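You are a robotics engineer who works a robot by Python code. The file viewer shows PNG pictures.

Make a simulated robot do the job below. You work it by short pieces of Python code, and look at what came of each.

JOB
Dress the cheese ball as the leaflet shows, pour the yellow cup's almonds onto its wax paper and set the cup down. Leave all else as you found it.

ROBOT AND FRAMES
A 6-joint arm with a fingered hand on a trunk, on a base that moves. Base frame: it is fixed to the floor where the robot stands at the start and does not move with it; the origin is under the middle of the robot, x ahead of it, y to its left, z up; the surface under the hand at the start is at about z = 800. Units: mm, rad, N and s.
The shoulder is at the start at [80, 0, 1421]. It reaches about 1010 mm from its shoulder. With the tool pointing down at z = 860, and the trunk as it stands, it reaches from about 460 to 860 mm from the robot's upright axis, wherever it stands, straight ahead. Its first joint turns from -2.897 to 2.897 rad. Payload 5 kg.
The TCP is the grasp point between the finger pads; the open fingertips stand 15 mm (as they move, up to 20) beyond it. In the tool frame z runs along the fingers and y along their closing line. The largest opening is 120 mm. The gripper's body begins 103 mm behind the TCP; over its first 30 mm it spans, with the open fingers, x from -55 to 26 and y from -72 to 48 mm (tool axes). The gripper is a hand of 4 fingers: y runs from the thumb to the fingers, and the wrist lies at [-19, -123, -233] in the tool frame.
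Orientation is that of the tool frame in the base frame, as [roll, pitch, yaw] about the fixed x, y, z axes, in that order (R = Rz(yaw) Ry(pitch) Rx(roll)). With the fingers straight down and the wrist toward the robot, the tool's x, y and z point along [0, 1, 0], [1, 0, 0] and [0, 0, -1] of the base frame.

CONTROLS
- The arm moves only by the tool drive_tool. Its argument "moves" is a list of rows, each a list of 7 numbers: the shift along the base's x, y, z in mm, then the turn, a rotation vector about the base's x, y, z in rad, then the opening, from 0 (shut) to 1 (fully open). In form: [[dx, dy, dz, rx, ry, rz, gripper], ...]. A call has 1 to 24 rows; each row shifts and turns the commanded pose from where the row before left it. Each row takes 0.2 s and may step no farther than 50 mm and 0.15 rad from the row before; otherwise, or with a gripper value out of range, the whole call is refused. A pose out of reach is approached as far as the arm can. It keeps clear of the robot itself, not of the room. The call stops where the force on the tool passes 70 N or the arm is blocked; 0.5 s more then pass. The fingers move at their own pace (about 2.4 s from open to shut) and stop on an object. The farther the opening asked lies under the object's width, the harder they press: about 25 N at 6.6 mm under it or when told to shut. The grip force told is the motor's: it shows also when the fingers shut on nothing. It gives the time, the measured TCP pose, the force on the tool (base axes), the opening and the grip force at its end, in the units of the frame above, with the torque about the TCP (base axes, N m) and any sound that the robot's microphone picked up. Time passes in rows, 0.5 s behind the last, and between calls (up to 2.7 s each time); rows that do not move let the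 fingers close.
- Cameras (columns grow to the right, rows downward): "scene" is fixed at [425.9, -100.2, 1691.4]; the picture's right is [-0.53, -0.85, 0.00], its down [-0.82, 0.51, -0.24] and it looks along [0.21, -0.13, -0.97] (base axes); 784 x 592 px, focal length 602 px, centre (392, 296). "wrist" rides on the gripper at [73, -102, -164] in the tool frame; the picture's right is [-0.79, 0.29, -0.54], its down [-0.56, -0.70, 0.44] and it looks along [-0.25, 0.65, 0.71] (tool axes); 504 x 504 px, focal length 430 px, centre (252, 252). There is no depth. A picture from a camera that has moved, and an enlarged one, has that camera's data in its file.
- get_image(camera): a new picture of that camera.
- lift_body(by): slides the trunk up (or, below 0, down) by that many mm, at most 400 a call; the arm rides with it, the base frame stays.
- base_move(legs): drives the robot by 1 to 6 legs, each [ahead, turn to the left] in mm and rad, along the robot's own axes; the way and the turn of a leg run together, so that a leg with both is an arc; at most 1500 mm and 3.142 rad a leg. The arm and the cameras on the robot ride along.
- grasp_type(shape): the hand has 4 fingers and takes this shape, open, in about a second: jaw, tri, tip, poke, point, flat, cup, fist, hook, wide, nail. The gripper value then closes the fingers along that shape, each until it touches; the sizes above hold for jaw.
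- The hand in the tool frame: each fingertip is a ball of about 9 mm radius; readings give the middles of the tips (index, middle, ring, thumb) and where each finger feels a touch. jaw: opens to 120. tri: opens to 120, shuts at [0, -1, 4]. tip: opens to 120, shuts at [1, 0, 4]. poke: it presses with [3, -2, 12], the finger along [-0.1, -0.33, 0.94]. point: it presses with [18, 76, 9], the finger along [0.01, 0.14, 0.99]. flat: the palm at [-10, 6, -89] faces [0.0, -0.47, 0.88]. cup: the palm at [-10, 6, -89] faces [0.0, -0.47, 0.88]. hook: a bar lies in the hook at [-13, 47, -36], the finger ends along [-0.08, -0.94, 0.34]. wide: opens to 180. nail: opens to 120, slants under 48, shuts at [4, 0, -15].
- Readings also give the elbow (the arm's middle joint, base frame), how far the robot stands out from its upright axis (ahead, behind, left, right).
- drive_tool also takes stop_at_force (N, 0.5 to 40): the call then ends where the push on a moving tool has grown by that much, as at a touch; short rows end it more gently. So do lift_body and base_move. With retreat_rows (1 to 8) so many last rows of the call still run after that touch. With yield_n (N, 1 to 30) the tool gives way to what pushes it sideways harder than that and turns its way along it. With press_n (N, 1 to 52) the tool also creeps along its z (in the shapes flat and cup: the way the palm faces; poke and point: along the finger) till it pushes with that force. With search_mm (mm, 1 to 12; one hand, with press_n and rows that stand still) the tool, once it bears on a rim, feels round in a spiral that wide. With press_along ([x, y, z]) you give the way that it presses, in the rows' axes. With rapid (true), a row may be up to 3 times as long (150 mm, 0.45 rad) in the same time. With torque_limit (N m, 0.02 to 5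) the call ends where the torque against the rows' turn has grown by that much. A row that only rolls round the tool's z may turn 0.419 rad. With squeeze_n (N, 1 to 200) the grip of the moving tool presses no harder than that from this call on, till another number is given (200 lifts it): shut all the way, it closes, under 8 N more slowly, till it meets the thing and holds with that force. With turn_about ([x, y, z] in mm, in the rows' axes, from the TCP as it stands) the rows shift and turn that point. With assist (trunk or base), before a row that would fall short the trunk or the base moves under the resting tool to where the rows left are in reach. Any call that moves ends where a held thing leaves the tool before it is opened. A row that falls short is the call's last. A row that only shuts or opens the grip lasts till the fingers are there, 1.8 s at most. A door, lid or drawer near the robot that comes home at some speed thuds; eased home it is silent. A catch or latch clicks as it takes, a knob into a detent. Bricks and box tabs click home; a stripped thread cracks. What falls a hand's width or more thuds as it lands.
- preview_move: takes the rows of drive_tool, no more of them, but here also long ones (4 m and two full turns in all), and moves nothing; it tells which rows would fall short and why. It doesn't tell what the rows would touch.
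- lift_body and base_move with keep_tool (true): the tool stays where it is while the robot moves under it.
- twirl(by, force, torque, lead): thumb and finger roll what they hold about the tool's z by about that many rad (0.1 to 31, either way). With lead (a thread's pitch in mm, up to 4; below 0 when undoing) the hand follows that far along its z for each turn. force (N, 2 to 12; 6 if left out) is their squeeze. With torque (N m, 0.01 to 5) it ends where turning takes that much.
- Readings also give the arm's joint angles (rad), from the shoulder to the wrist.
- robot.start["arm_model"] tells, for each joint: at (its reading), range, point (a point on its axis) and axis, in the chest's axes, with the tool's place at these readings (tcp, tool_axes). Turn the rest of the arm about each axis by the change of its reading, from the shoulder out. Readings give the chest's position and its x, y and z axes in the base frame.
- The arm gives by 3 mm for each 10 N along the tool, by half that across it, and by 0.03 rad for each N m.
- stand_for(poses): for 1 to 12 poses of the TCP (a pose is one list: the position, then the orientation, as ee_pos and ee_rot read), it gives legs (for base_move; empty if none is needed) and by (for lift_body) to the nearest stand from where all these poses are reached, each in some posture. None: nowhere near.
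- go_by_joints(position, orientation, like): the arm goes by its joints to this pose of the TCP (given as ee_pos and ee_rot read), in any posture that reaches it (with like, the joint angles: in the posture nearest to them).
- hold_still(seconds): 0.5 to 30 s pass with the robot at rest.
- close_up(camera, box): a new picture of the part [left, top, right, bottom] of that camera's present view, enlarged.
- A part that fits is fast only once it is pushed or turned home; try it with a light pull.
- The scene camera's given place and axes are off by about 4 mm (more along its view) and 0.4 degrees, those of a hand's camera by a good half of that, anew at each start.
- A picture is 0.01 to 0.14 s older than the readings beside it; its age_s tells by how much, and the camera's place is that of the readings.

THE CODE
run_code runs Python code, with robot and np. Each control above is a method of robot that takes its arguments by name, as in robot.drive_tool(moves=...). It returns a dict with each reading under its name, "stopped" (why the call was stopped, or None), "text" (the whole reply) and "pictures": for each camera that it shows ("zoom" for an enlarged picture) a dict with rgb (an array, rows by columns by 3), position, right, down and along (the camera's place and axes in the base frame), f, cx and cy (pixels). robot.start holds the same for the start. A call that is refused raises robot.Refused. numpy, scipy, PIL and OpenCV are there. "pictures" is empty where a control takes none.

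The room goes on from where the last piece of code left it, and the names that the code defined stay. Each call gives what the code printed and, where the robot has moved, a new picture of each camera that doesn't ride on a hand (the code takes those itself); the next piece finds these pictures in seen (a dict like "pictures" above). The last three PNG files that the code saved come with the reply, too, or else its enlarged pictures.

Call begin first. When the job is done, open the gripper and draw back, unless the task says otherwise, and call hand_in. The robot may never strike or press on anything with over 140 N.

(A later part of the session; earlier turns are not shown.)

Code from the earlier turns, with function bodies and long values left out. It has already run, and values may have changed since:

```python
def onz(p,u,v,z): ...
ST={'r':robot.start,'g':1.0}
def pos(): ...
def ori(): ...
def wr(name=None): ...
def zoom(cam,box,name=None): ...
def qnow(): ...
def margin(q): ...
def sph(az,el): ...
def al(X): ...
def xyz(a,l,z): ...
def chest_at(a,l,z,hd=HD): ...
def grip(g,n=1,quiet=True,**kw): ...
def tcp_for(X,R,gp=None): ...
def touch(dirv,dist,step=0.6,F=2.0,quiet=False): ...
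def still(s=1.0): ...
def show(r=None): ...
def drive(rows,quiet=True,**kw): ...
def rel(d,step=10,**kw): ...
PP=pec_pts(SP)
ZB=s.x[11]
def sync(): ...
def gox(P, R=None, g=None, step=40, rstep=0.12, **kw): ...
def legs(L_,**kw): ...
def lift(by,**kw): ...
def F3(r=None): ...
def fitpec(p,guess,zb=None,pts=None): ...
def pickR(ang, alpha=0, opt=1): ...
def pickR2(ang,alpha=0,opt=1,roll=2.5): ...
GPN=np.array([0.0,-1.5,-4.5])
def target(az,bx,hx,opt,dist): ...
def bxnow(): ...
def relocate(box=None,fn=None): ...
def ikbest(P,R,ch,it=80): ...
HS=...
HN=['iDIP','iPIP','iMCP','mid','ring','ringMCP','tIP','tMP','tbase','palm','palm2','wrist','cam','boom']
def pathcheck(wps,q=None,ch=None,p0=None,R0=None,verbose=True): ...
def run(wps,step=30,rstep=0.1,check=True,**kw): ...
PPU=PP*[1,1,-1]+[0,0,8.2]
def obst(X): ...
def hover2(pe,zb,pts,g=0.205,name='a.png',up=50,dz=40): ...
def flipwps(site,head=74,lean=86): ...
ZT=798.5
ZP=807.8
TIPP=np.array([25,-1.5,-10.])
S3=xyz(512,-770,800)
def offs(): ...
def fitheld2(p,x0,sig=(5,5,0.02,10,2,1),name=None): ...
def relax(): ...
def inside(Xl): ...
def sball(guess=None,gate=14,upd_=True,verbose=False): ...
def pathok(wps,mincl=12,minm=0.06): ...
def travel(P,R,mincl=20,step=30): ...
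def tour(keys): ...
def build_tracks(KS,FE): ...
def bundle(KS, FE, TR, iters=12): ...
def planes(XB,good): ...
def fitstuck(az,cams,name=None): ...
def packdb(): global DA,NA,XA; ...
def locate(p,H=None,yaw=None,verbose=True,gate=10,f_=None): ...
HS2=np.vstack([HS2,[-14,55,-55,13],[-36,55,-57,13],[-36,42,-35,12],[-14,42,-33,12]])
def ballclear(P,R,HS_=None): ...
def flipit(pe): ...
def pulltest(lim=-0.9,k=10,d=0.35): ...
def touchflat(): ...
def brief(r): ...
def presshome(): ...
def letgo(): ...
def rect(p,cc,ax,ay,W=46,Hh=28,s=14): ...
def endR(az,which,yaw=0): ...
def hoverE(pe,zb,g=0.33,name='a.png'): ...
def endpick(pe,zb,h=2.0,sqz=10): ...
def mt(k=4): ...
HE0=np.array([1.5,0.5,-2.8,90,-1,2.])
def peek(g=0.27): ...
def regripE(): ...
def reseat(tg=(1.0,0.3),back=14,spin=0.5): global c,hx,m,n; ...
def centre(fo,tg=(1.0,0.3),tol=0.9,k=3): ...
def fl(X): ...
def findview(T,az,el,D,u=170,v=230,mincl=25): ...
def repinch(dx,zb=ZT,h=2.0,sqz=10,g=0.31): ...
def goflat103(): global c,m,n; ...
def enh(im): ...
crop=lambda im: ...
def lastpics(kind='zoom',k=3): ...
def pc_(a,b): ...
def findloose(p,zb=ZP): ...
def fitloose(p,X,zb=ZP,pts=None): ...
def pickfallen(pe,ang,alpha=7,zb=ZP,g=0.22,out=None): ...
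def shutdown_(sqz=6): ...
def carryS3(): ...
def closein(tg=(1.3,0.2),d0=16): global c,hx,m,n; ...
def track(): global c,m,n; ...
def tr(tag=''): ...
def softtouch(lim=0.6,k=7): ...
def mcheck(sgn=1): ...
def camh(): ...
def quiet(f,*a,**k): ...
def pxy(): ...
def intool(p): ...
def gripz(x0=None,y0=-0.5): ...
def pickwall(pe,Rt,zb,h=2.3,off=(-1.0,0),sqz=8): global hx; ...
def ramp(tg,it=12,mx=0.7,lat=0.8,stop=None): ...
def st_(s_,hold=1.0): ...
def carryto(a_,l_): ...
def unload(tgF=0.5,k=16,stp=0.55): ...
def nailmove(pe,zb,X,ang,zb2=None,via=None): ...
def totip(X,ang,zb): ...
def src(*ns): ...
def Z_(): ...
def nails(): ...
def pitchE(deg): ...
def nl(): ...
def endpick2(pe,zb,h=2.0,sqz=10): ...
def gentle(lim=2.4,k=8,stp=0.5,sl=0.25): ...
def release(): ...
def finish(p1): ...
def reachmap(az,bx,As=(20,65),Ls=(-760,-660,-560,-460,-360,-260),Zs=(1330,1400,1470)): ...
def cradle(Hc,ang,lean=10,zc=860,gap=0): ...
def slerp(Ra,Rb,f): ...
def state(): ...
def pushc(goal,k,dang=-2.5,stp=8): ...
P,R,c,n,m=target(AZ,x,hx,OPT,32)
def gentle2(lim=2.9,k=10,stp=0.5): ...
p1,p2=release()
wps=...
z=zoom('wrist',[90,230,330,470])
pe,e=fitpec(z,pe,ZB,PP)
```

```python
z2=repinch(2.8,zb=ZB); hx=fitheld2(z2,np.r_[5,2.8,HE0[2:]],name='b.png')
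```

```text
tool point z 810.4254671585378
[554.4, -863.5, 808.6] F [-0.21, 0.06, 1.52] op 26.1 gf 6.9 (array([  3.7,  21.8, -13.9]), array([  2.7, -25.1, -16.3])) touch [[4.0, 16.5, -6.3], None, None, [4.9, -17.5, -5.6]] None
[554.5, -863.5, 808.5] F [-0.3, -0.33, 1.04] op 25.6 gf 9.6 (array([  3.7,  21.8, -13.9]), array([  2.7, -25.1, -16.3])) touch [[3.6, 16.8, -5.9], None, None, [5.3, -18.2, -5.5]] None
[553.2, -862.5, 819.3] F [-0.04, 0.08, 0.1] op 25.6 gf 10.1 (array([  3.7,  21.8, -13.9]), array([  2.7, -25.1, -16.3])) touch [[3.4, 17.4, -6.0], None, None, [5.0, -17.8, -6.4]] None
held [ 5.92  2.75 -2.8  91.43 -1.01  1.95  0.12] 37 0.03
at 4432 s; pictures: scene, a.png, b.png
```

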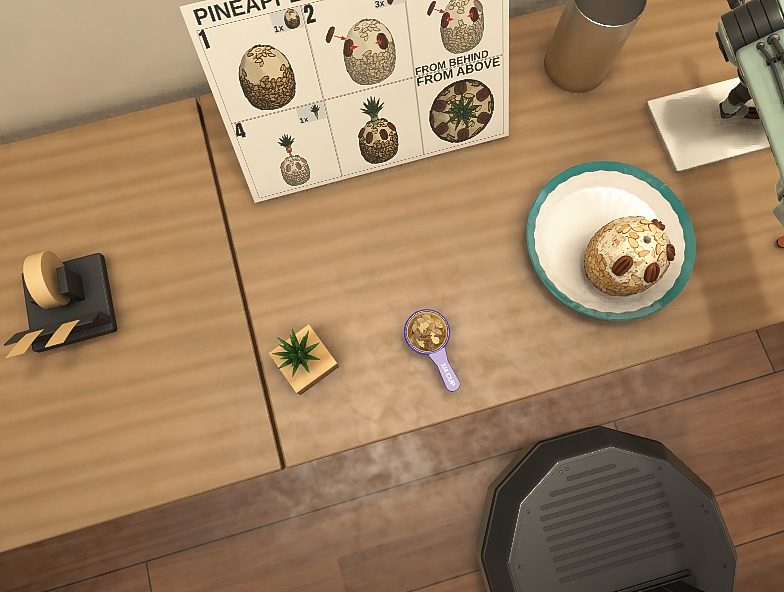

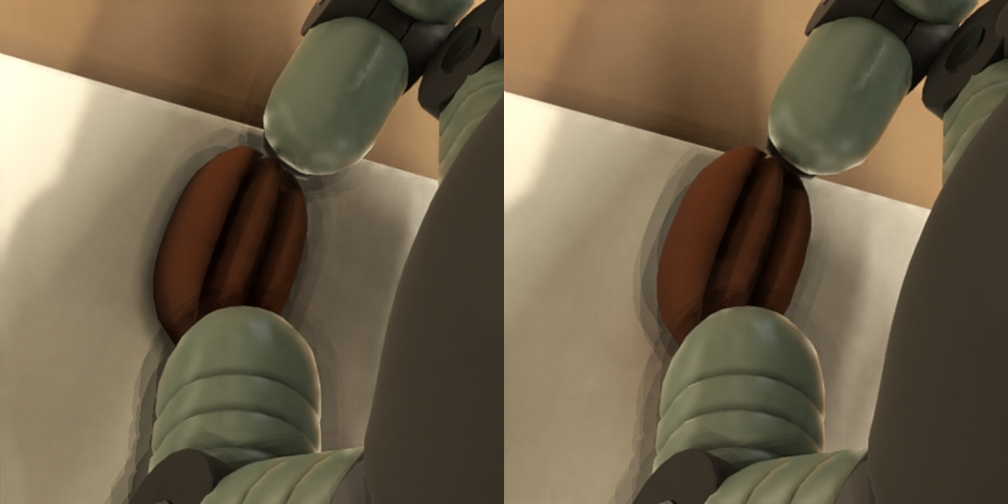

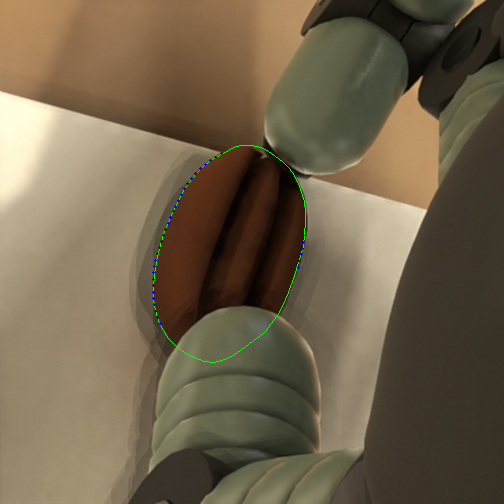

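```python
r=rel([0,0,15],step=6); lift(1490-ST['r']['chest position'][2])
AZ=343.7; OPT=-1
P,R,c,n,m=target(AZ,bxnow(),hx,OPT,35)
Rv=pickR(70)
wps=[(np.array([545,-720,930.]),pickR(30)),(np.array([585,-600,925.]),slerp(Rv,R,0.35)),(P+n*20+[0,0,-8],slerp(Rv,R,0.7)),(P,R)]
print(pathcheck(wps))
```

```text
chest z 1491.0 None
 wp [ 545. -720.  930.] ok True margin 0.43 minJ2 0.28 jump 0.17 (102, 'tIP', 'ball') [ 0.13  0.28  0.    1.56 -0.37 -1.31  0.62]
 wp [ 585. -600.  925.] ok True margin 0.49 minJ2 0.29 jump 0.08 (59, 'tIP', 'ball') [ 0.04  0.46  0.    1.35  0.01 -1.52 -0.03]
 wp [ 554. -555.  924.] ok True margin 0.25 minJ2 0.49 jump 0.08 (44, 'tIP', 'ball') [-0.01  0.6   0.    1.09  0.01 -1.76 -0.01]
 wp [ 537. -551.  922.] ok True margin 0.22 minJ2 0.65 jump 0.24 (43, 'iDIP', 'ball') [-0.01  0.89  0.    0.46  0.01 -1.71 -0.05]
True
at 4435 s; pictures: scene
```

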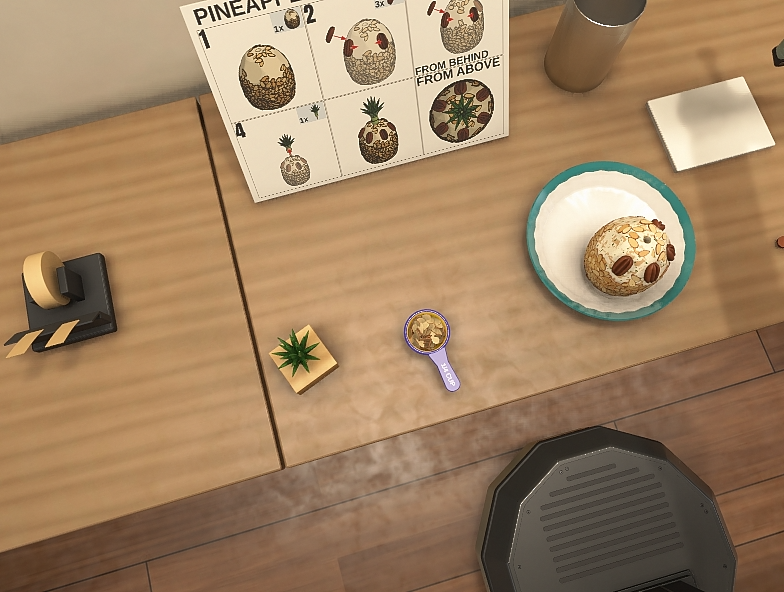

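```python
run(wps,step=18,rstep=0.07,check=False); r=still(0.5); show(); print(qnow(),ST['r']['chest position'])
z,x=relocate(); P,R,c,n,m=target(AZ,x,hx,OPT,26); r=gox(P,R,step=5); r=still(0.5)
CORR=np.array([-0.3,0.0])
fo=closein((3.0,0.4)); show(); print(nl(),qnow())
```

```text
[535.7, -550.4, 921.1] F [0.58, 0.15, -0.26] op 25.3 gf 10.0 (array([  3.7,  21.8, -13.9]), array([  2.7, -25.1, -16.3])) touch [[5.6, 17.1, -5.4], None, None, [4.5, -17.7, -5.6]] None
[-0.01   0.864  0.     0.503  0.014 -1.73  -0.056] [-51.6, -399.1, 1491.4]
locate [ 475.4 -528.3  932.     2.9] inliers 654 of 1024 med 0.27
locate [ 474.8 -529.4  931.7    3. ] inliers 623 of 916 med 0.3
held [ 5.81  2.49 -2.8  87.91 -0.99  1.88  0.19] 36 0.05
locate [ 475.8 -529.2  931.9    3. ] inliers 515 of 762 med 0.26
locate [ 473.7 -529.7  931.6    2.9] inliers 447 of 709 med 0.25
touch [ 1.68 -1.23  0.39]
locate [ 475.  -530.2  931.1    2.9] inliers 380 of 608 med 0.28
on flat m,t,n,spin,pitch [ 2.7 -0.9 -0.  -1.6  0.1  0.1] [37] 0.04
[506.6, -542.8, 906.1] F [1.92, -0.86, -0.23] op 25.2 gf 9.9 (array([  3.7,  21.8, -13.9]), array([  2.3, -23.1, -16.2])) touch [[5.4, 15.6, -6.3], None, None, [3.4, -18.4, -6.6]] None
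[array([ 1.8, -9.7,  1.9]), array([ 1.2, 22.2,  2.2])] [-0.024  0.717  0.     0.744 -0.024 -1.829 -0.003]
at 4461 s; pictures: scene, b.png, a.png
```

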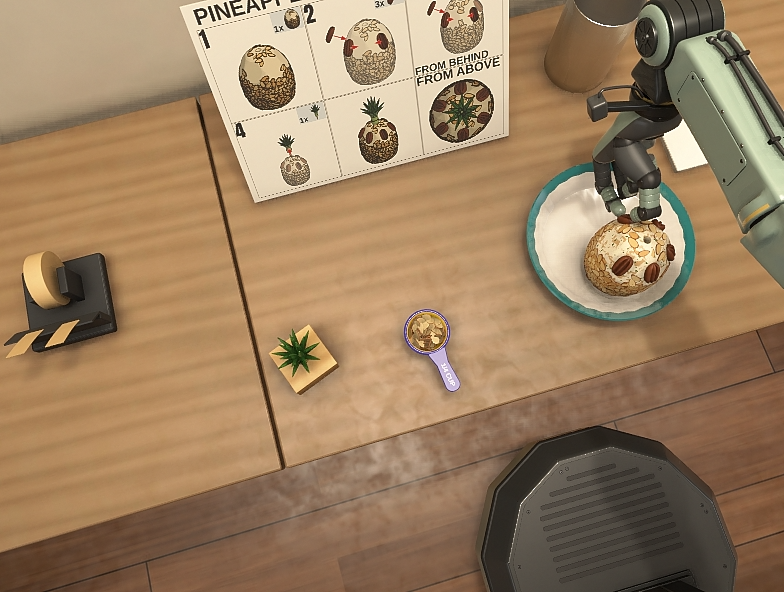

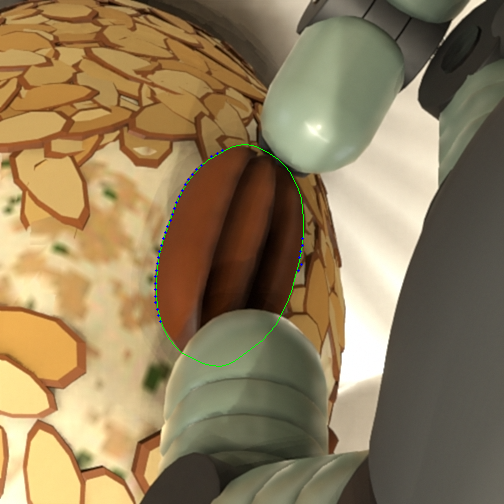

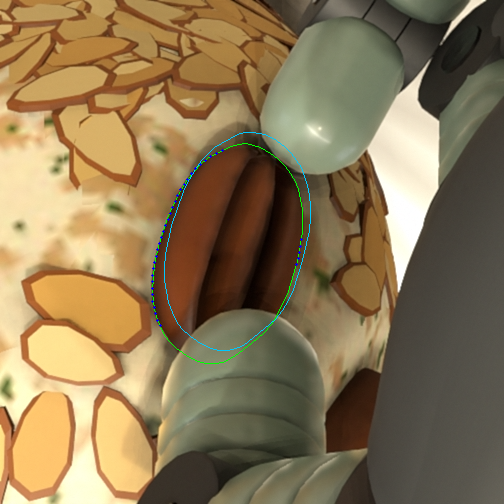

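```python
TR={'fo':fo,'hq':hx}
f3=gentle2(lim=3.2); p1,p2=release()
```

```text
[ 1.5  -1.17  0.65]
    [2.78 1.86 1.24]
    [4.63 0.39 0.38]
   pressed F [4.63 0.39 0.38] op 25.5 gf 10.1 pose [ 2.6 -0.8 -2. ] cam [158.7 109.  -67.5]
   relaxed F [3.36 0.6  1.36] op 27.1 gf 1.5 pose [ 2.7 -0.8 -1.4] cam [157.9 109.  -67.8]
[array([ 0.8, -9.4,  1.9]), array([ 0.6, 24.2,  1.5])]
   open F [0.04 0.13 0.18] op 31.3 gf 0.0 pose [ 1.3 -2.  -1.7] cam [157.  108.5 -68.2]
[505.1, -542.7, 904.6] F [-0.07, -0.17, 0.13] op 31.3 gf 0.0 (array([  3.7,  25.4, -14.8]), array([  2.5, -25.6, -16.5])) touch None None
[array([  0.7, -13.9,   2.3]), array([-0.5, 24.1,  2.1])]
at 4469 s; pictures: scene, a.png
```

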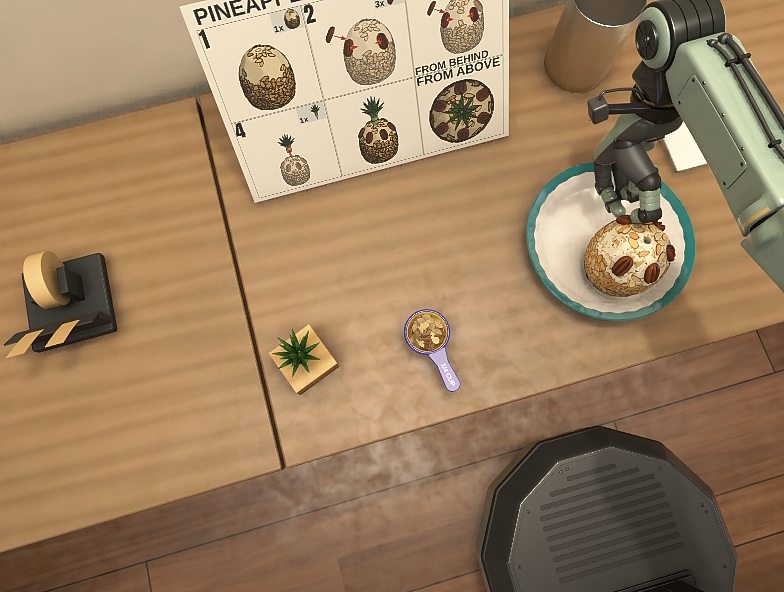

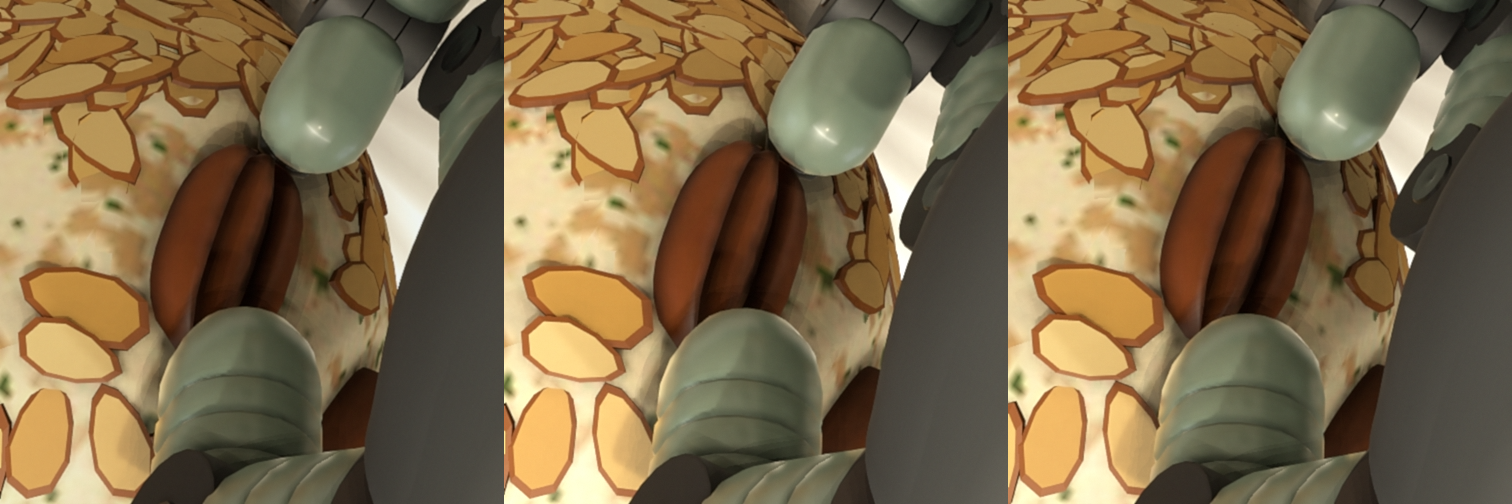

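```python
def regrab(back=14):
    global hx
    regripE(); r=drive([[0,0,0,0,0,0,0]]*3,squeeze_n=10); r=still(0.5); o=tr('regrip')
    r=rel(n*back,step=2); r=still(1.0); hx=fitheld2(zoom('wrist',[170,250,330,410]),np.r_[hx[:2],HE0[2],hx[3],HE0[4:]],name='b.png'); show(); print('bias',F3())
regrab()
```

```text
Traceback (most recent call last):
  File "code372", line 5, in <module>
    regrab()
    ~~~~~~^^
  File "code372", line 3, in regrab
    regripE(); r=drive([[0,0,0,0,0,0,0]]*3,squeeze_n=10); r=still(0.5); o=tr('regrip')
    ~~~~~~~^^
  File "code222", line 2, in regripE
    r=drive([[0,0,0,0,0,0,0]]*6,squeeze_n=4); r=drive([[0,0,0,0,0,0,0]]*3,squeeze_n=8); r=still(0.5); assert 24<r['opening']<30,r['opening']
                                                                                                             ^^^^^^^^^^^^^^^^^^
AssertionError: 0.0
at 4472 s; pictures: scene
```

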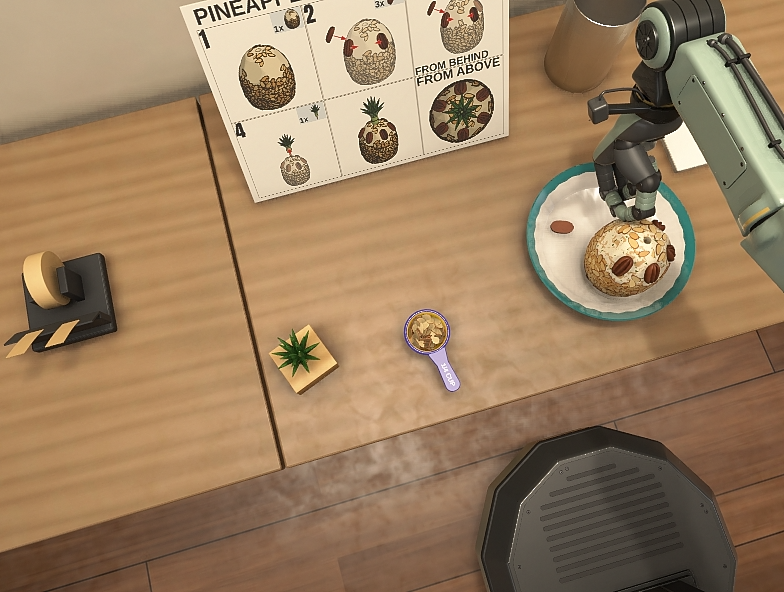

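```python
show(); r=rel(n*22,step=3)
Rv=pickR(77); run([(ST['C']+n*20+[0,0,-5],slerp(ST['CR'],Rv,0.35)),(np.array([585,-520,935.]),Rv)],step=12,rstep=0.07); grip(0.22); r=still(0.5)
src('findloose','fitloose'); print(sball())
zs_=zoom('scene',[520,180,640,270],'b.png'); X=onz(zs_,392*(562-520)/60,296*(227-180)/45,ZP+6); print(X,al(X))
p=wr('a.png')
```

```text
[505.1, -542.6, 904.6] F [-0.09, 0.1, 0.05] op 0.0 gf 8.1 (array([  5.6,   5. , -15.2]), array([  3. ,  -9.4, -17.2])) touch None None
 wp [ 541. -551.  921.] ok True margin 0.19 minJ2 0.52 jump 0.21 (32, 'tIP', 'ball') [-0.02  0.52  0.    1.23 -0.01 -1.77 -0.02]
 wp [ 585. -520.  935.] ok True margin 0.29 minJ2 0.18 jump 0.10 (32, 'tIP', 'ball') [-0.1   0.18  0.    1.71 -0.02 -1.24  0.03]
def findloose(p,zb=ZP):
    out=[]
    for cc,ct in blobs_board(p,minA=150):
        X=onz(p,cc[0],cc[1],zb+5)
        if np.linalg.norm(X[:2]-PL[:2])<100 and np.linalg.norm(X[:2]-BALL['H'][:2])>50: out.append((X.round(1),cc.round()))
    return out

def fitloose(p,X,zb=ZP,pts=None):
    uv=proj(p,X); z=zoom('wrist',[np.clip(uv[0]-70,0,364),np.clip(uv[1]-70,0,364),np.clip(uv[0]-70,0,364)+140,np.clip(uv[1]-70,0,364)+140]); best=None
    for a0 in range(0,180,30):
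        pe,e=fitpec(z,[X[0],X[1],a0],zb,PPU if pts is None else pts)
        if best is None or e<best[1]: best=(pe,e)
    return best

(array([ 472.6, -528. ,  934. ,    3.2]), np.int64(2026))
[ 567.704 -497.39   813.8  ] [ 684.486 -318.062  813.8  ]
at 4480 s; pictures: scene, b.png, a.png
```

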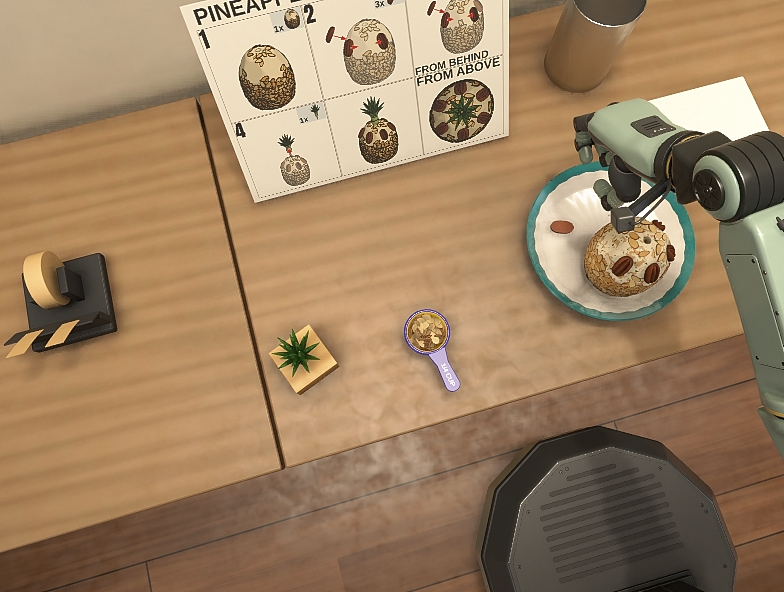

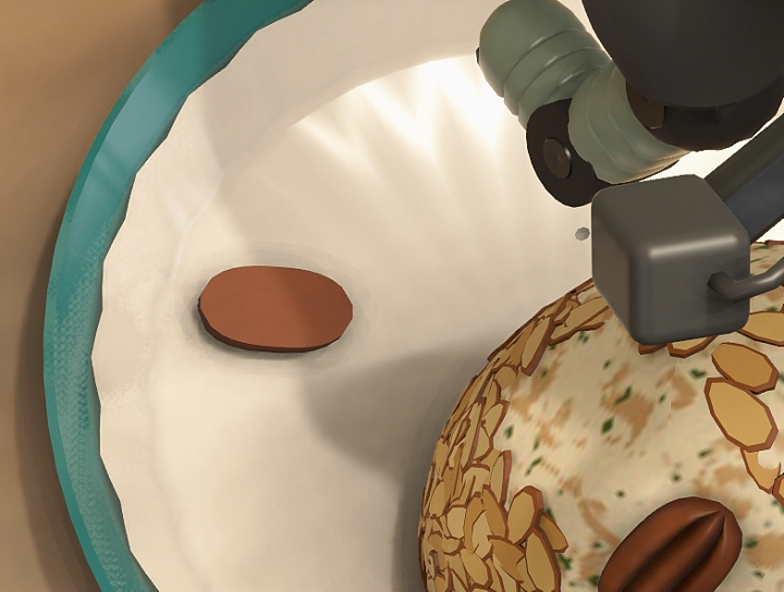

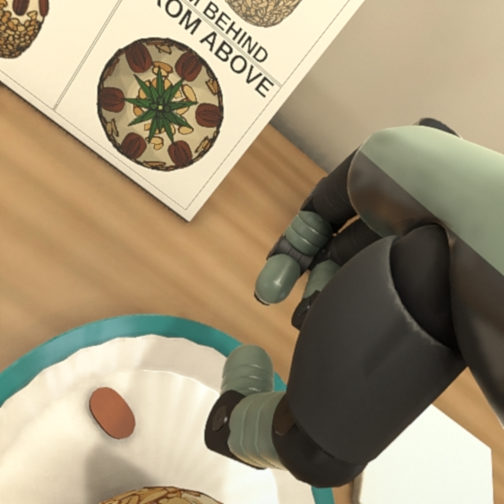

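```python
pe,e=fitloose(p,X); print(pe,e)
lift(1440-ST['r']['chest position'][2],keep_tool=True)
R=pickR(pe[2]%180); P=tcp_for([pe[0],pe[1],ZP+75],R,GPN)+R.apply([0,0,0]); run([(P,R)],step=12,rstep=0.08); r=still(0.5); p=wr('a.png')
pe,e=fitloose(p,np.r_[pe[:2],ZP+5]); pe[2]%=180; print(pe,e)
for alpha in (0,4,7):
    Rt=pickR2(pe[2],alpha,1,1.5); gpl=np.array([3.,-1.5,-15.5])+Rt.inv().apply([0,0,-10.5]); P=tcp_for([pe[0],pe[1],ZP],Rt,gpl)
    print(alpha,ballclear(P,Rt),[(nm,{k:round(v-s[3]) for k,v in obst(P+Rt.apply(s[:3])).items() if v-s[3]<22 and k!='table'}) for nm,s in zip(HN,HS)])
```

```text
[ 569.653 -499.088   53.567] 0.17064867413998
chest z 1442.1 None
 wp [ 571. -500.  878.] ok True margin 0.65 minJ2 0.16 jump 0.11 (17, 'tIP', 'ball') [-0.25  0.16  0.    1.72 -0.35 -1.33  0.58]
[ 567.779 -500.384   53.552] 0.1540326142053062
0 (-5, 'tbase') [('iDIP', {'plate': 3}), ('iPIP', {'plate': 20}), ('iMCP', {}), ('mid', {}), ('ring', {}), ('ringMCP', {}), ('tIP', {'plate': 7, 'ball': 10}), ('tMP', {'ball': 2}), ('tbase', {'ball': -11}), ('palm', {'ball': -9}), ('palm2', {'ball': 5, 'pec103': 17}), ('wrist', {}), ('cam', {}), ('boom', {})]
4 (0, 'tbase') [('iDIP', {'plate': 2}), ('iPIP', {'plate': 18}), ('iMCP', {}), ('mid', {}), ('ring', {}), ('ringMCP', {}), ('tIP', {'plate': 7, 'ball': 10}), ('tMP', {'ball': 5}), ('tbase', {'ball': -5}), ('palm', {'ball': -3}), ('palm2', {'ball': 12}), ('wrist', {}), ('cam', {}), ('boom', {})]
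7 (4, 'tbase') [('iDIP', {'plate': 2}), ('iPIP', {'plate': 17}), ('iMCP', {}), ('mid', {}), ('ring', {}), ('ringMCP', {}), ('tIP', {'plate': 7, 'ball': 11}), ('tMP', {'ball': 7}), ('tbase', {'ball': -1}), ('palm', {'ball': 1}), ('palm2', {'ball': 17}), ('wrist', {}), ('cam', {}), ('boom', {})]
at 4483 s; pictures: scene, a.png
```

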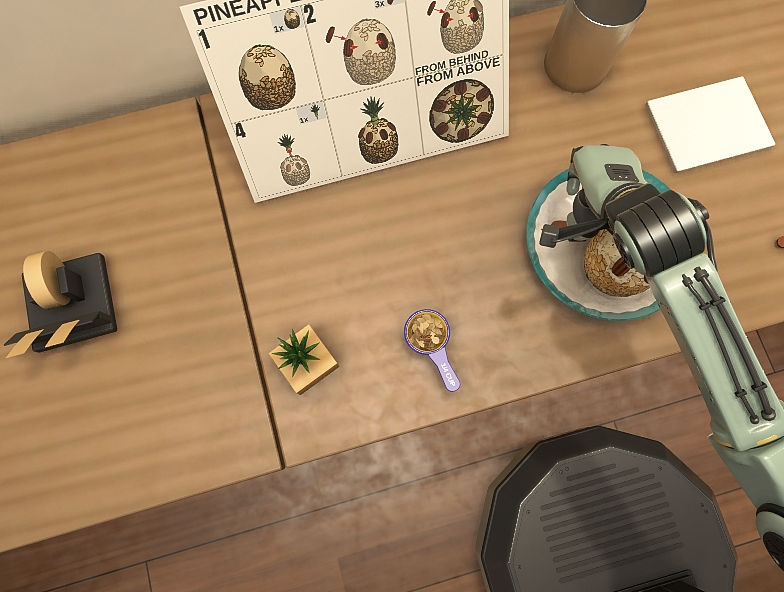

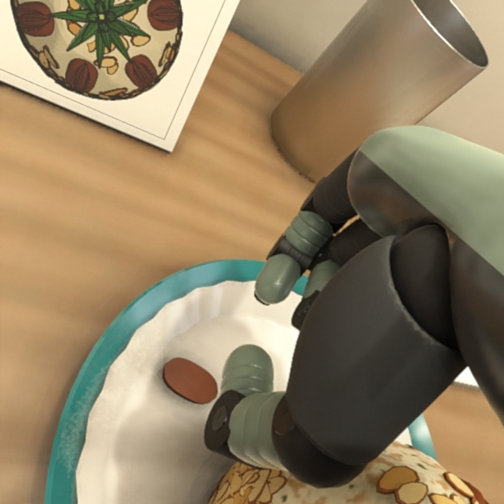

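```python
def evalpick(ang,alpha,opt,zc=(1440,1380,1320)):
    Rt=pickR2(ang,alpha,opt,1.5); gpl=np.array([3.,-1.5,-15.5])+Rt.inv().apply([0,0,-10.5]); P=tcp_for([pe[0],pe[1],ZP],Rt,gpl)
    pc=min((min(v for k,v in obst(P+Rt.apply(s[:3])).items() if k.startswith('pec'))-s[3]) for s in HS2)
    pl=min((round(obst(P+Rt.apply(s[:3]))['plate']-s[3]),nm) for nm,s in zip(HN,HS))
    qs=[]
    for z_ in zc:
        ch=chest_at(61.3,-398.3,z_,np.radians(-17.1)); q=ikbest(P,Rt,ch); qs.append(None if q is None else (round(margin(q),2),round(q[6],2),round(q[3],2)))
    print(ang,alpha,opt,ballclear(P,Rt),'pec',round(pc),'plate',pl,qs)
for a in ((53.5,12,1),(40,7,1),(40,12,1),(33,10,1),(233.5,0,1),(233.5,6,-1),(225,6,-1)): evalpick(*a)
```

```text
53.5 12 1 (11, 'tbase') pec 38 plate (2, 'iDIP') [(0.77, np.float64(0.68), np.float64(1.45)), (0.63, np.float64(0.58), np.float64(1.62)), (0.48, np.float64(0.5), np.float64(1.76))]
40 7 1 (10, 'palm') pec 40 plate (7, 'iDIP') [(0.69, np.float64(0.94), np.float64(1.42)), (0.55, np.float64(0.84), np.float64(1.59)), (0.41, np.float64(0.75), np.float64(1.73))]
40 12 1 (18, 'palm') pec 49 plate (6, 'iDIP') [(0.64, np.float64(0.92), np.float64(1.36)), (0.5, np.float64(0.82), np.float64(1.53)), (0.36, np.float64(0.72), np.float64(1.67))]
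33 10 1 (16, 'palm') pec 47 plate (7, 'tIP') [(0.59, np.float64(1.05), np.float64(1.33)), (0.45, np.float64(0.94), np.float64(1.51)), (0.32, np.float64(0.84), np.float64(1.65))]
233.5 0 1 (9, 'iPIP') pec 49 plate (1, 'tIP') [None, None, None]
233.5 6 -1 (13, 'iPIP') pec 53 plate (0, 'tIP') [None, None, None]
225 6 -1 (21, 'iPIP') pec 59 plate (2, 'ring') [None, None, None]
at 4483 s; pictures: none, as the robot has not moved
```

```python
tz=pickfallen(pe,42,alpha=10); show()
```

```text
wp [ 584. -500.  899.] ok True margin 0.47 minJ2 0.20 jump 0.10 (27, 'tIP', 'ball') [-0.36  0.29  0.    1.58 -0.61 -1.54  0.76]
 wp [ 569. -500.  843.] ok True margin 0.51 minJ2 0.24 jump 0.04 (25, 'ring', 'ball') [-0.37  0.24  0.    1.49 -0.62 -1.42  0.84]
[564.9, -504.7, 804.2] F [-0.22, 0.15, 1.98] op 26.8 gf 0.0 (array([  3.6,  22.4, -15. ]), array([  2.7, -22.3, -18. ])) touch [[8.1, 16.9, -4.9], None, None, None] None
tool point z 808.4300318479695
(array([ 568.73 , -501.736,   52.426]), np.float64(0.28455242939100917)) [ 567.79  -499.522  808.43 ]
[564.9, -504.7, 804.2] F [-0.22, 0.15, 1.98] op 26.8 gf 0.0 (array([  3.6,  22.4, -15. ]), array([  2.7, -22.3, -18. ])) touch [[8.1, 16.9, -4.9], None, None, None] None
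at 4495 s; pictures: scene, a.png
```

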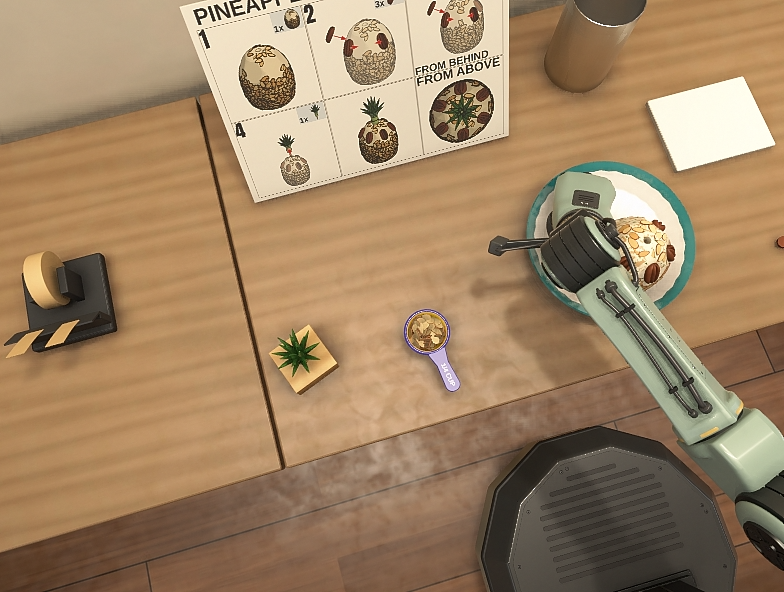

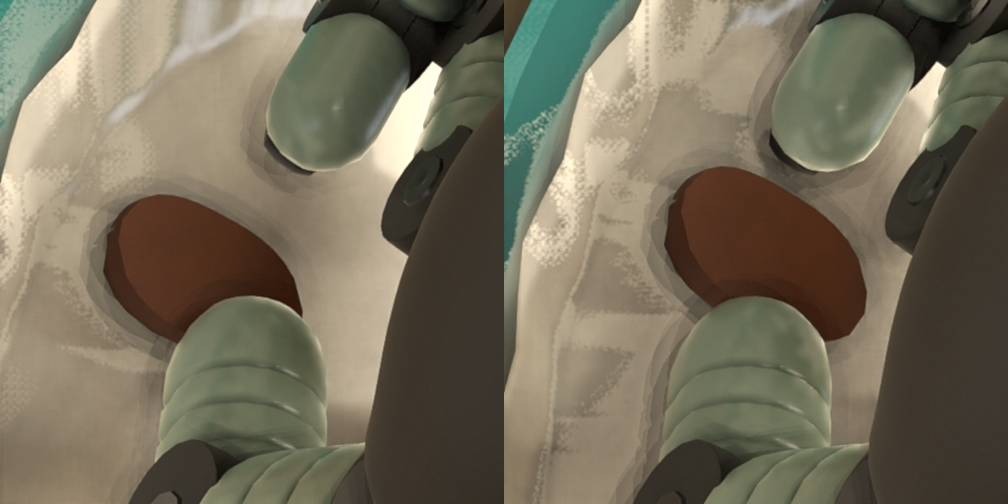

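```python
shutdown_(); print(S3,al(np.r_[S3[:2],0])); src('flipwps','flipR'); print(TIPP)
```

```text
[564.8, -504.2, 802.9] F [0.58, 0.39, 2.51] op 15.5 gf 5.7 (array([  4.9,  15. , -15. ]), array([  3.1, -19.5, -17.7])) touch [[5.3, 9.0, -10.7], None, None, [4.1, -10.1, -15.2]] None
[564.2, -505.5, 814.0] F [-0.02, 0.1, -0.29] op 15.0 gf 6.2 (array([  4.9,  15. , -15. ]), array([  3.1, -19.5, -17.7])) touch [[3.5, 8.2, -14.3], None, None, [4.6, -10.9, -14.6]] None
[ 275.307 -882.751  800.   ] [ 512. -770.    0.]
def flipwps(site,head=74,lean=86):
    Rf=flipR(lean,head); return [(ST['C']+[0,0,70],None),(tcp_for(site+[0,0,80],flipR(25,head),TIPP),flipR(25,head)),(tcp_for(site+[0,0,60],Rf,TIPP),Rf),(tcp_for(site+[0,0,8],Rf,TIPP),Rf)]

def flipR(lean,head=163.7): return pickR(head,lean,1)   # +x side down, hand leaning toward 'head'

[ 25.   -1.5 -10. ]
at 4501 s; pictures: scene, b.png
```

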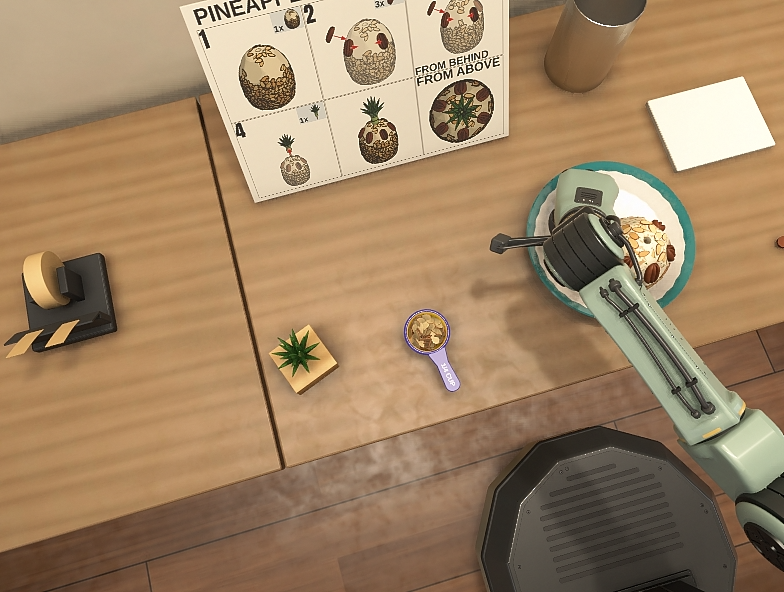

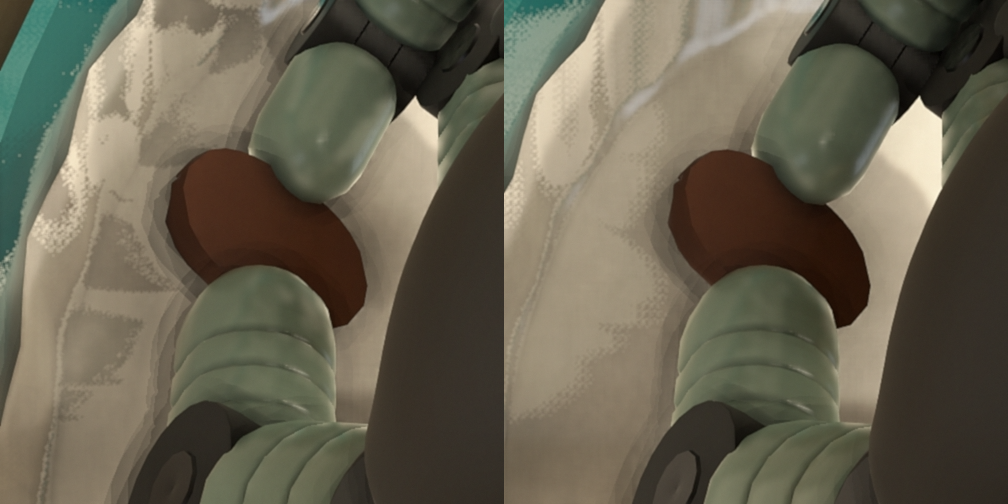

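```python
o=sph(16,0); r=gox(ST['C']+[0,0,25]+o*2,step=5); r=gox(ST['C']+[0,0,40]+o*12,step=6)
Rs=pickR2(74,7,1,1.5)
run([(np.array([600,-530,945.]),pickR(45,8,1)),(np.array([590,-660,945.]),pickR(55,7,1)),(np.array([450,-770,900.]),Rs)],step=14,rstep=0.07); show()
r=legs([[-48-61.3,0]],keep_tool=True); lift(1400-ST['r']['chest position'][2],keep_tool=True)
wps=[(xyz(530,-770,830),Rs)]+flipwps(S3,lean=86)[1:]
print(pathcheck(wps))
```

```text
wp [ 600. -530.  945.] ok True margin 0.43 minJ2 0.29 jump 0.06 (41, 'tIP', 'ball') [-0.28  0.34  0.    1.66 -0.52 -1.58  0.6 ]
 wp [ 590. -660.  945.] ok True margin 0.46 minJ2 0.32 jump 0.07 (59, 'tIP', 'ball') [ 0.03  0.34  0.    1.67 -0.27 -1.4   0.21]
 wp [ 450. -770.  900.] ok True margin 0.63 minJ2 0.15 jump 0.10 (86, 'tIP', 'ball') [ 0.49  0.15  0.    1.79  0.23 -1.29 -0.54]
[448.4, -769.1, 900.1] F [-0.3, -0.6, -0.9] op 15.0 gf 6.6 (array([  4.9,  15. , -15. ]), array([  3.1, -19.5, -17.7])) touch [[3.7, 8.1, -13.5], None, None, [4.0, -11.4, -14.0]] None
base [ -45.722 -400.532    0.   ] -17.24602963343778 None
chest z 1403.1 None
 wp [ 293. -888.  830.] ok True margin 0.74 minJ2 0.35 jump 0.05 (42, 'tIP', 'table') [ 0.76  0.35  0.    1.4   0.41 -1.21 -0.86]
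 wp [ 269. -909.  882.] ok True margin 0.80 minJ2 0.27 jump 0.07 (55, 'tIP', 'table') [ 0.71  0.27  0.    1.64  0.16 -1.17 -0.88]
 wp [ 274. -894.  884.] ok True margin 0.86 minJ2 0.04 jump 0.28 (17, 'cam', 'table') [ 0.39  0.04  0.    1.41 -1.67 -0.52  0.18]
 wp [ 274. -894.  832.] ok True margin 0.92 minJ2 0.06 jump 0.11 (10, 'cam', 'table') [ 0.39  0.09  0.    1.2  -1.94 -0.56  0.51]
True
at 4516 s; pictures: scene
```

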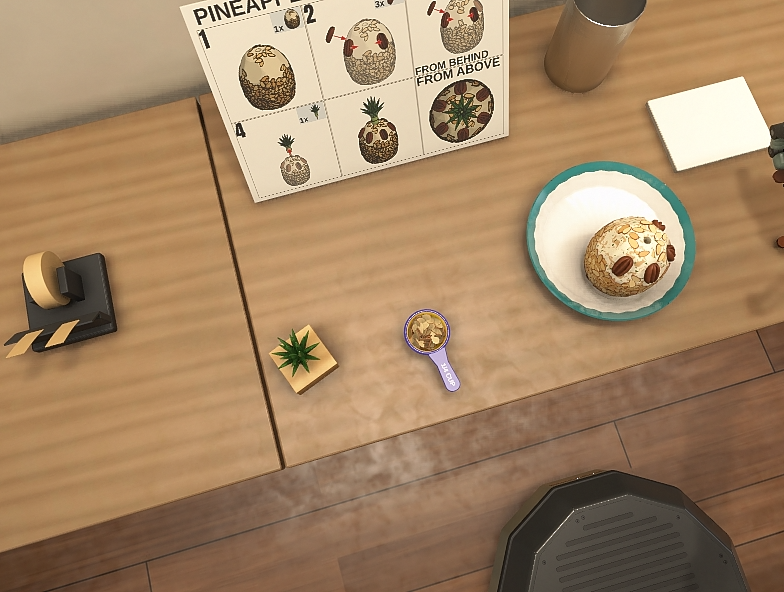

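```python
S3=xyz(512,-830,800)
run([(xyz(540,-830,880),Rs)],step=12,rstep=0.06); r=still(0.5); p=wr('a.png'); show()
wps=[(xyz(530,-830,830),Rs)]+flipwps(S3,lean=86)[1:]
print(pathcheck(wps)); print([al(onz(p,u_,v_,ZT)).round() for u_,v_ in ((0,0),(503,0),(0,503),(250,100),(100,250))])
```

```text
wp [ 285. -948.  880.] ok True margin 0.72 minJ2 0.40 jump 0.05 (92, 'tIP', 'table') [ 0.83  0.5   0.    1.31  0.43 -1.29 -0.9 ]
[287.9, -948.9, 879.4] F [0.15, -0.09, -0.04] op 15.0 gf 5.7 (array([  4.9,  15. , -15. ]), array([  3.1, -19.5, -17.7])) touch [[4.0, 8.0, -14.7], None, None, [4.1, -11.0, -13.3]] None
 wp [ 276. -945.  830.] ok True margin 0.76 minJ2 0.47 jump 0.04 (42, 'tIP', 'table') [ 0.84  0.47  0.    1.22  0.46 -1.18 -0.97]
 wp [ 252. -967.  882.] ok True margin 0.83 minJ2 0.38 jump 0.08 (55, 'tIP', 'table') [ 0.8   0.38  0.    1.49  0.23 -1.14 -0.98]
 wp [ 257. -952.  884.] ok True margin 0.94 minJ2 0.11 jump 0.38 (17, 'cam', 'table') [ 0.52  0.11  0.    1.32 -1.75 -0.39  0.26]
 wp [ 257. -952.  832.] ok True margin 0.74 minJ2 0.13 jump 0.14 (10, 'cam', 'table') [ 0.52  0.16  0.    1.1  -2.12 -0.45  0.66]
True
[array([ 702., -611.,  798.]), array([ 5912., -2464.,   798.]), array([ 457., -791.,  798.]), array([ 846., -790.,  798.]), array([ 590., -761.,  798.])]
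at 4521 s; pictures: scene, a.png
```

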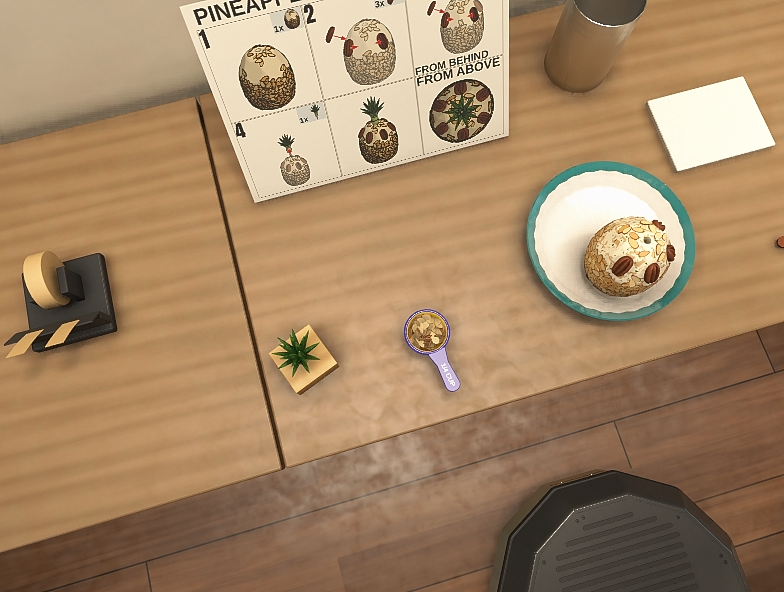

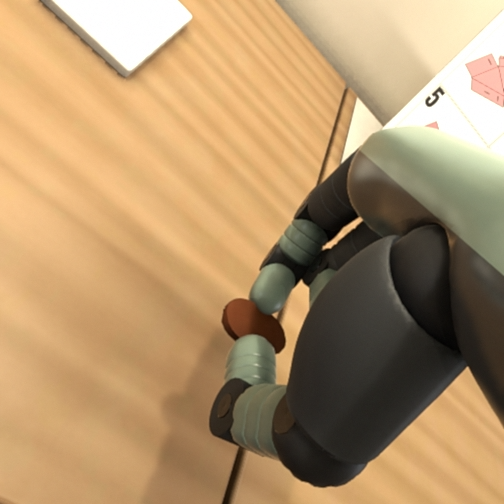

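```python
S3=xyz(512,-815,800)
def putdown(a_,l_):
    Rs=pickR2(74,7,1,1.5); gp_=np.array([3.,-1.5,-5.5])
    r=gox(tcp_for(xyz(a_,l_,ZT+35),Rs,gp_),Rs,step=10); r=gox(tcp_for(xyz(a_,l_,ZT+8),Rs,gp_),Rs,step=4); r=touch([0,0,-1],14,step=0.6,F=1.8,quiet=True); r=still(0.5); tz=(pos()+ori().apply(gp_))[2]; print(tz)
    if tz>ZT+3: r=touch([0,0,-1],10,step=0.6,F=1.8,quiet=True)
    r=drive([[0,0,0,0,0,0,0.22]]*4); r=rel([0,0,14],step=4)
    return hover2([*xyz(a_,l_,0)[:2],74],ZT,PPU,up=3,g=0.22)
pe=putdown(527,-815)
```

```text
799.5694884656001
 wp [ 265. -950.  837.] ok True margin 0.74 minJ2 0.50 jump 0.07 (36, 'iDIP', 'table') [ 0.88  0.55  0.    1.12  0.52 -1.27 -0.96]
 wp [ 265. -950.  834.] ok True margin 0.74 minJ2 0.55 jump 0.01 (47, 'iDIP', 'table') [ 0.88  0.55  0.    1.11  0.52 -1.26 -0.96]
pecan [ 282.101 -929.084   75.15 ] 0.3957389558387862
at 4534 s; pictures: scene, a.png
```

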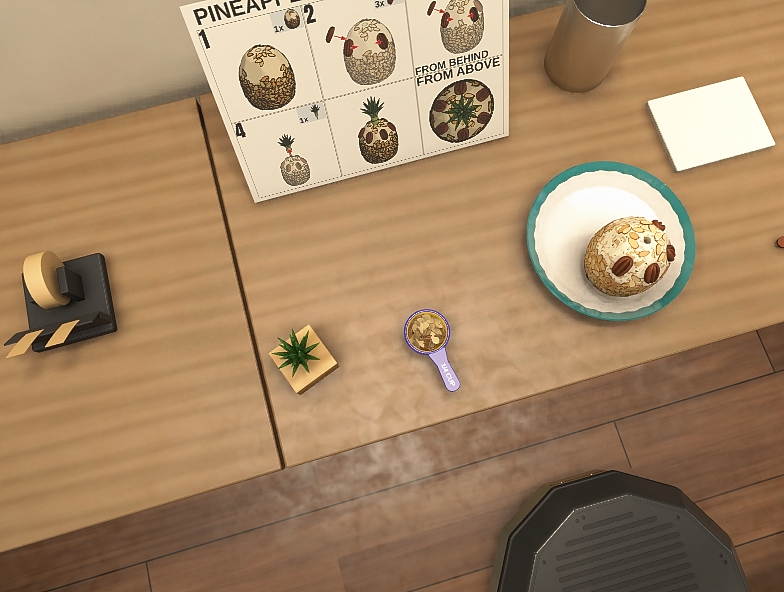

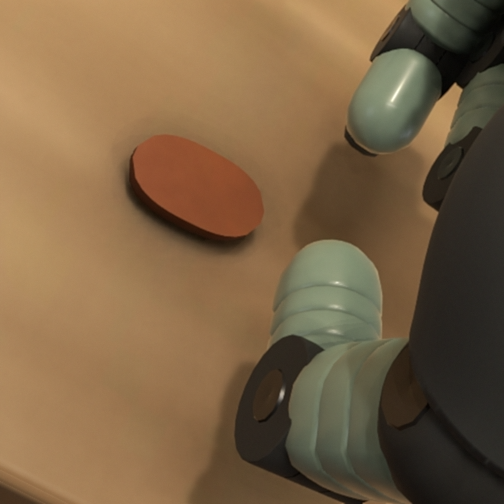

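```python
w=flipit(pe)
```

```text
[280.9, -936.3, 794.4] F [-0.26, -0.48, 1.77] op 27.5 gf 0.1 (array([  4. ,  23.1, -15. ]), array([  2.1, -22.9, -16.2])) touch [None, None, None, [-2.1, -15.6, -6.2]] None
tool point z 800.1007952875608
[281.0, -936.5, 794.2] F [-0.22, 0.32, 0.18] op 13.8 gf 7.2 (array([  5.3,  15.2, -15.6]), array([  2.9, -18.8, -16.8])) touch [[4.1, 7.6, -14.6], None, None, [4.1, -11.4, -14.1]] None
[281.0, -936.5, 794.2] F [0.37, 0.05, 0.13] op 13.4 gf 5.8 (array([  4.8,  15.5, -13.4]), array([  2.9, -18.8, -16.8])) touch [[4.7, 8.1, -15.4], None, None, [4.0, -10.8, -14.7]] None
[280.9, -934.8, 804.6] F [0.07, -0.07, -0.12] op 13.1 gf 6.8 (array([  5.2,  15. , -14.6]), array([  2.9, -19.5, -15.7])) touch [[3.7, 7.4, -14.7], None, None, [4.3, -11.0, -13.8]] None
 wp [ 279. -935.  849.] ok True margin 0.68 minJ2 0.57 jump 0.08 (39, 'tIP', 'table') [ 0.88  0.57  0.    1.09  0.59 -1.33 -0.94]
 wp [ 257. -952.  882.] ok True margin 0.69 minJ2 0.35 jump 0.10 (67, 'tIP', 'table') [ 0.78  0.35  0.    1.53  0.21 -1.15 -0.96]
 wp [ 261. -938.  884.] ok True margin 0.93 minJ2 0.09 jump 0.35 (17, 'cam', 'table') [ 0.49  0.09  0.    1.35 -1.72 -0.42  0.23]
 wp [ 261. -938.  832.] ok True margin 0.79 minJ2 0.11 jump 0.13 (10, 'cam', 'table') [ 0.49  0.14  0.    1.13 -2.07 -0.47  0.62]
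[262.7, -937.2, 832.8] F [0.25, -0.03, 0.21] op 13.1 gf 6.3 (array([  4.5,  13.4, -15.3]), array([  4.4, -18.6, -15.8])) touch [[5.2, 7.5, -14.4], None, None, [5.4, -10.7, -12.3]] None
[262.1, -938.0, 825.9] F [0.05, 0.05, 0.6] op 9.9 gf 5.5 (array([  5.3,  13.1, -15.6]), array([  3. , -18.3, -15.1])) touch [[2.7, 6.1, -11.7], None, None, [4.2, -12.1, -6.9]] None
[ 263.809 -926.129  801.746]
[265.1, -925.0, 820.6] F [-0.5, 0.2, 0.6] op 10.8 gf 3.4 (array([  5.3,  13.1, -15.6]), array([  1.6, -18.4, -16.5])) touch [[5.9, 6.4, -11.3], None, None, [1.9, -12.6, -7.3]] None
 wp [ 264. -925.  880.] ok True margin 0.90 minJ2 0.08 jump 0.15 (11, 'cam', 'table') [ 0.47  0.08  0.    1.36 -1.7  -0.44  0.21]
 wp [ 259. -940.  885.] ok True margin 0.60 minJ2 0.07 jump 0.34 (27, 'cam', 'table') [ 0.89  0.53  0.    1.3   0.5  -1.41 -0.88]
at 4575 s; pictures: scene, a.png
```

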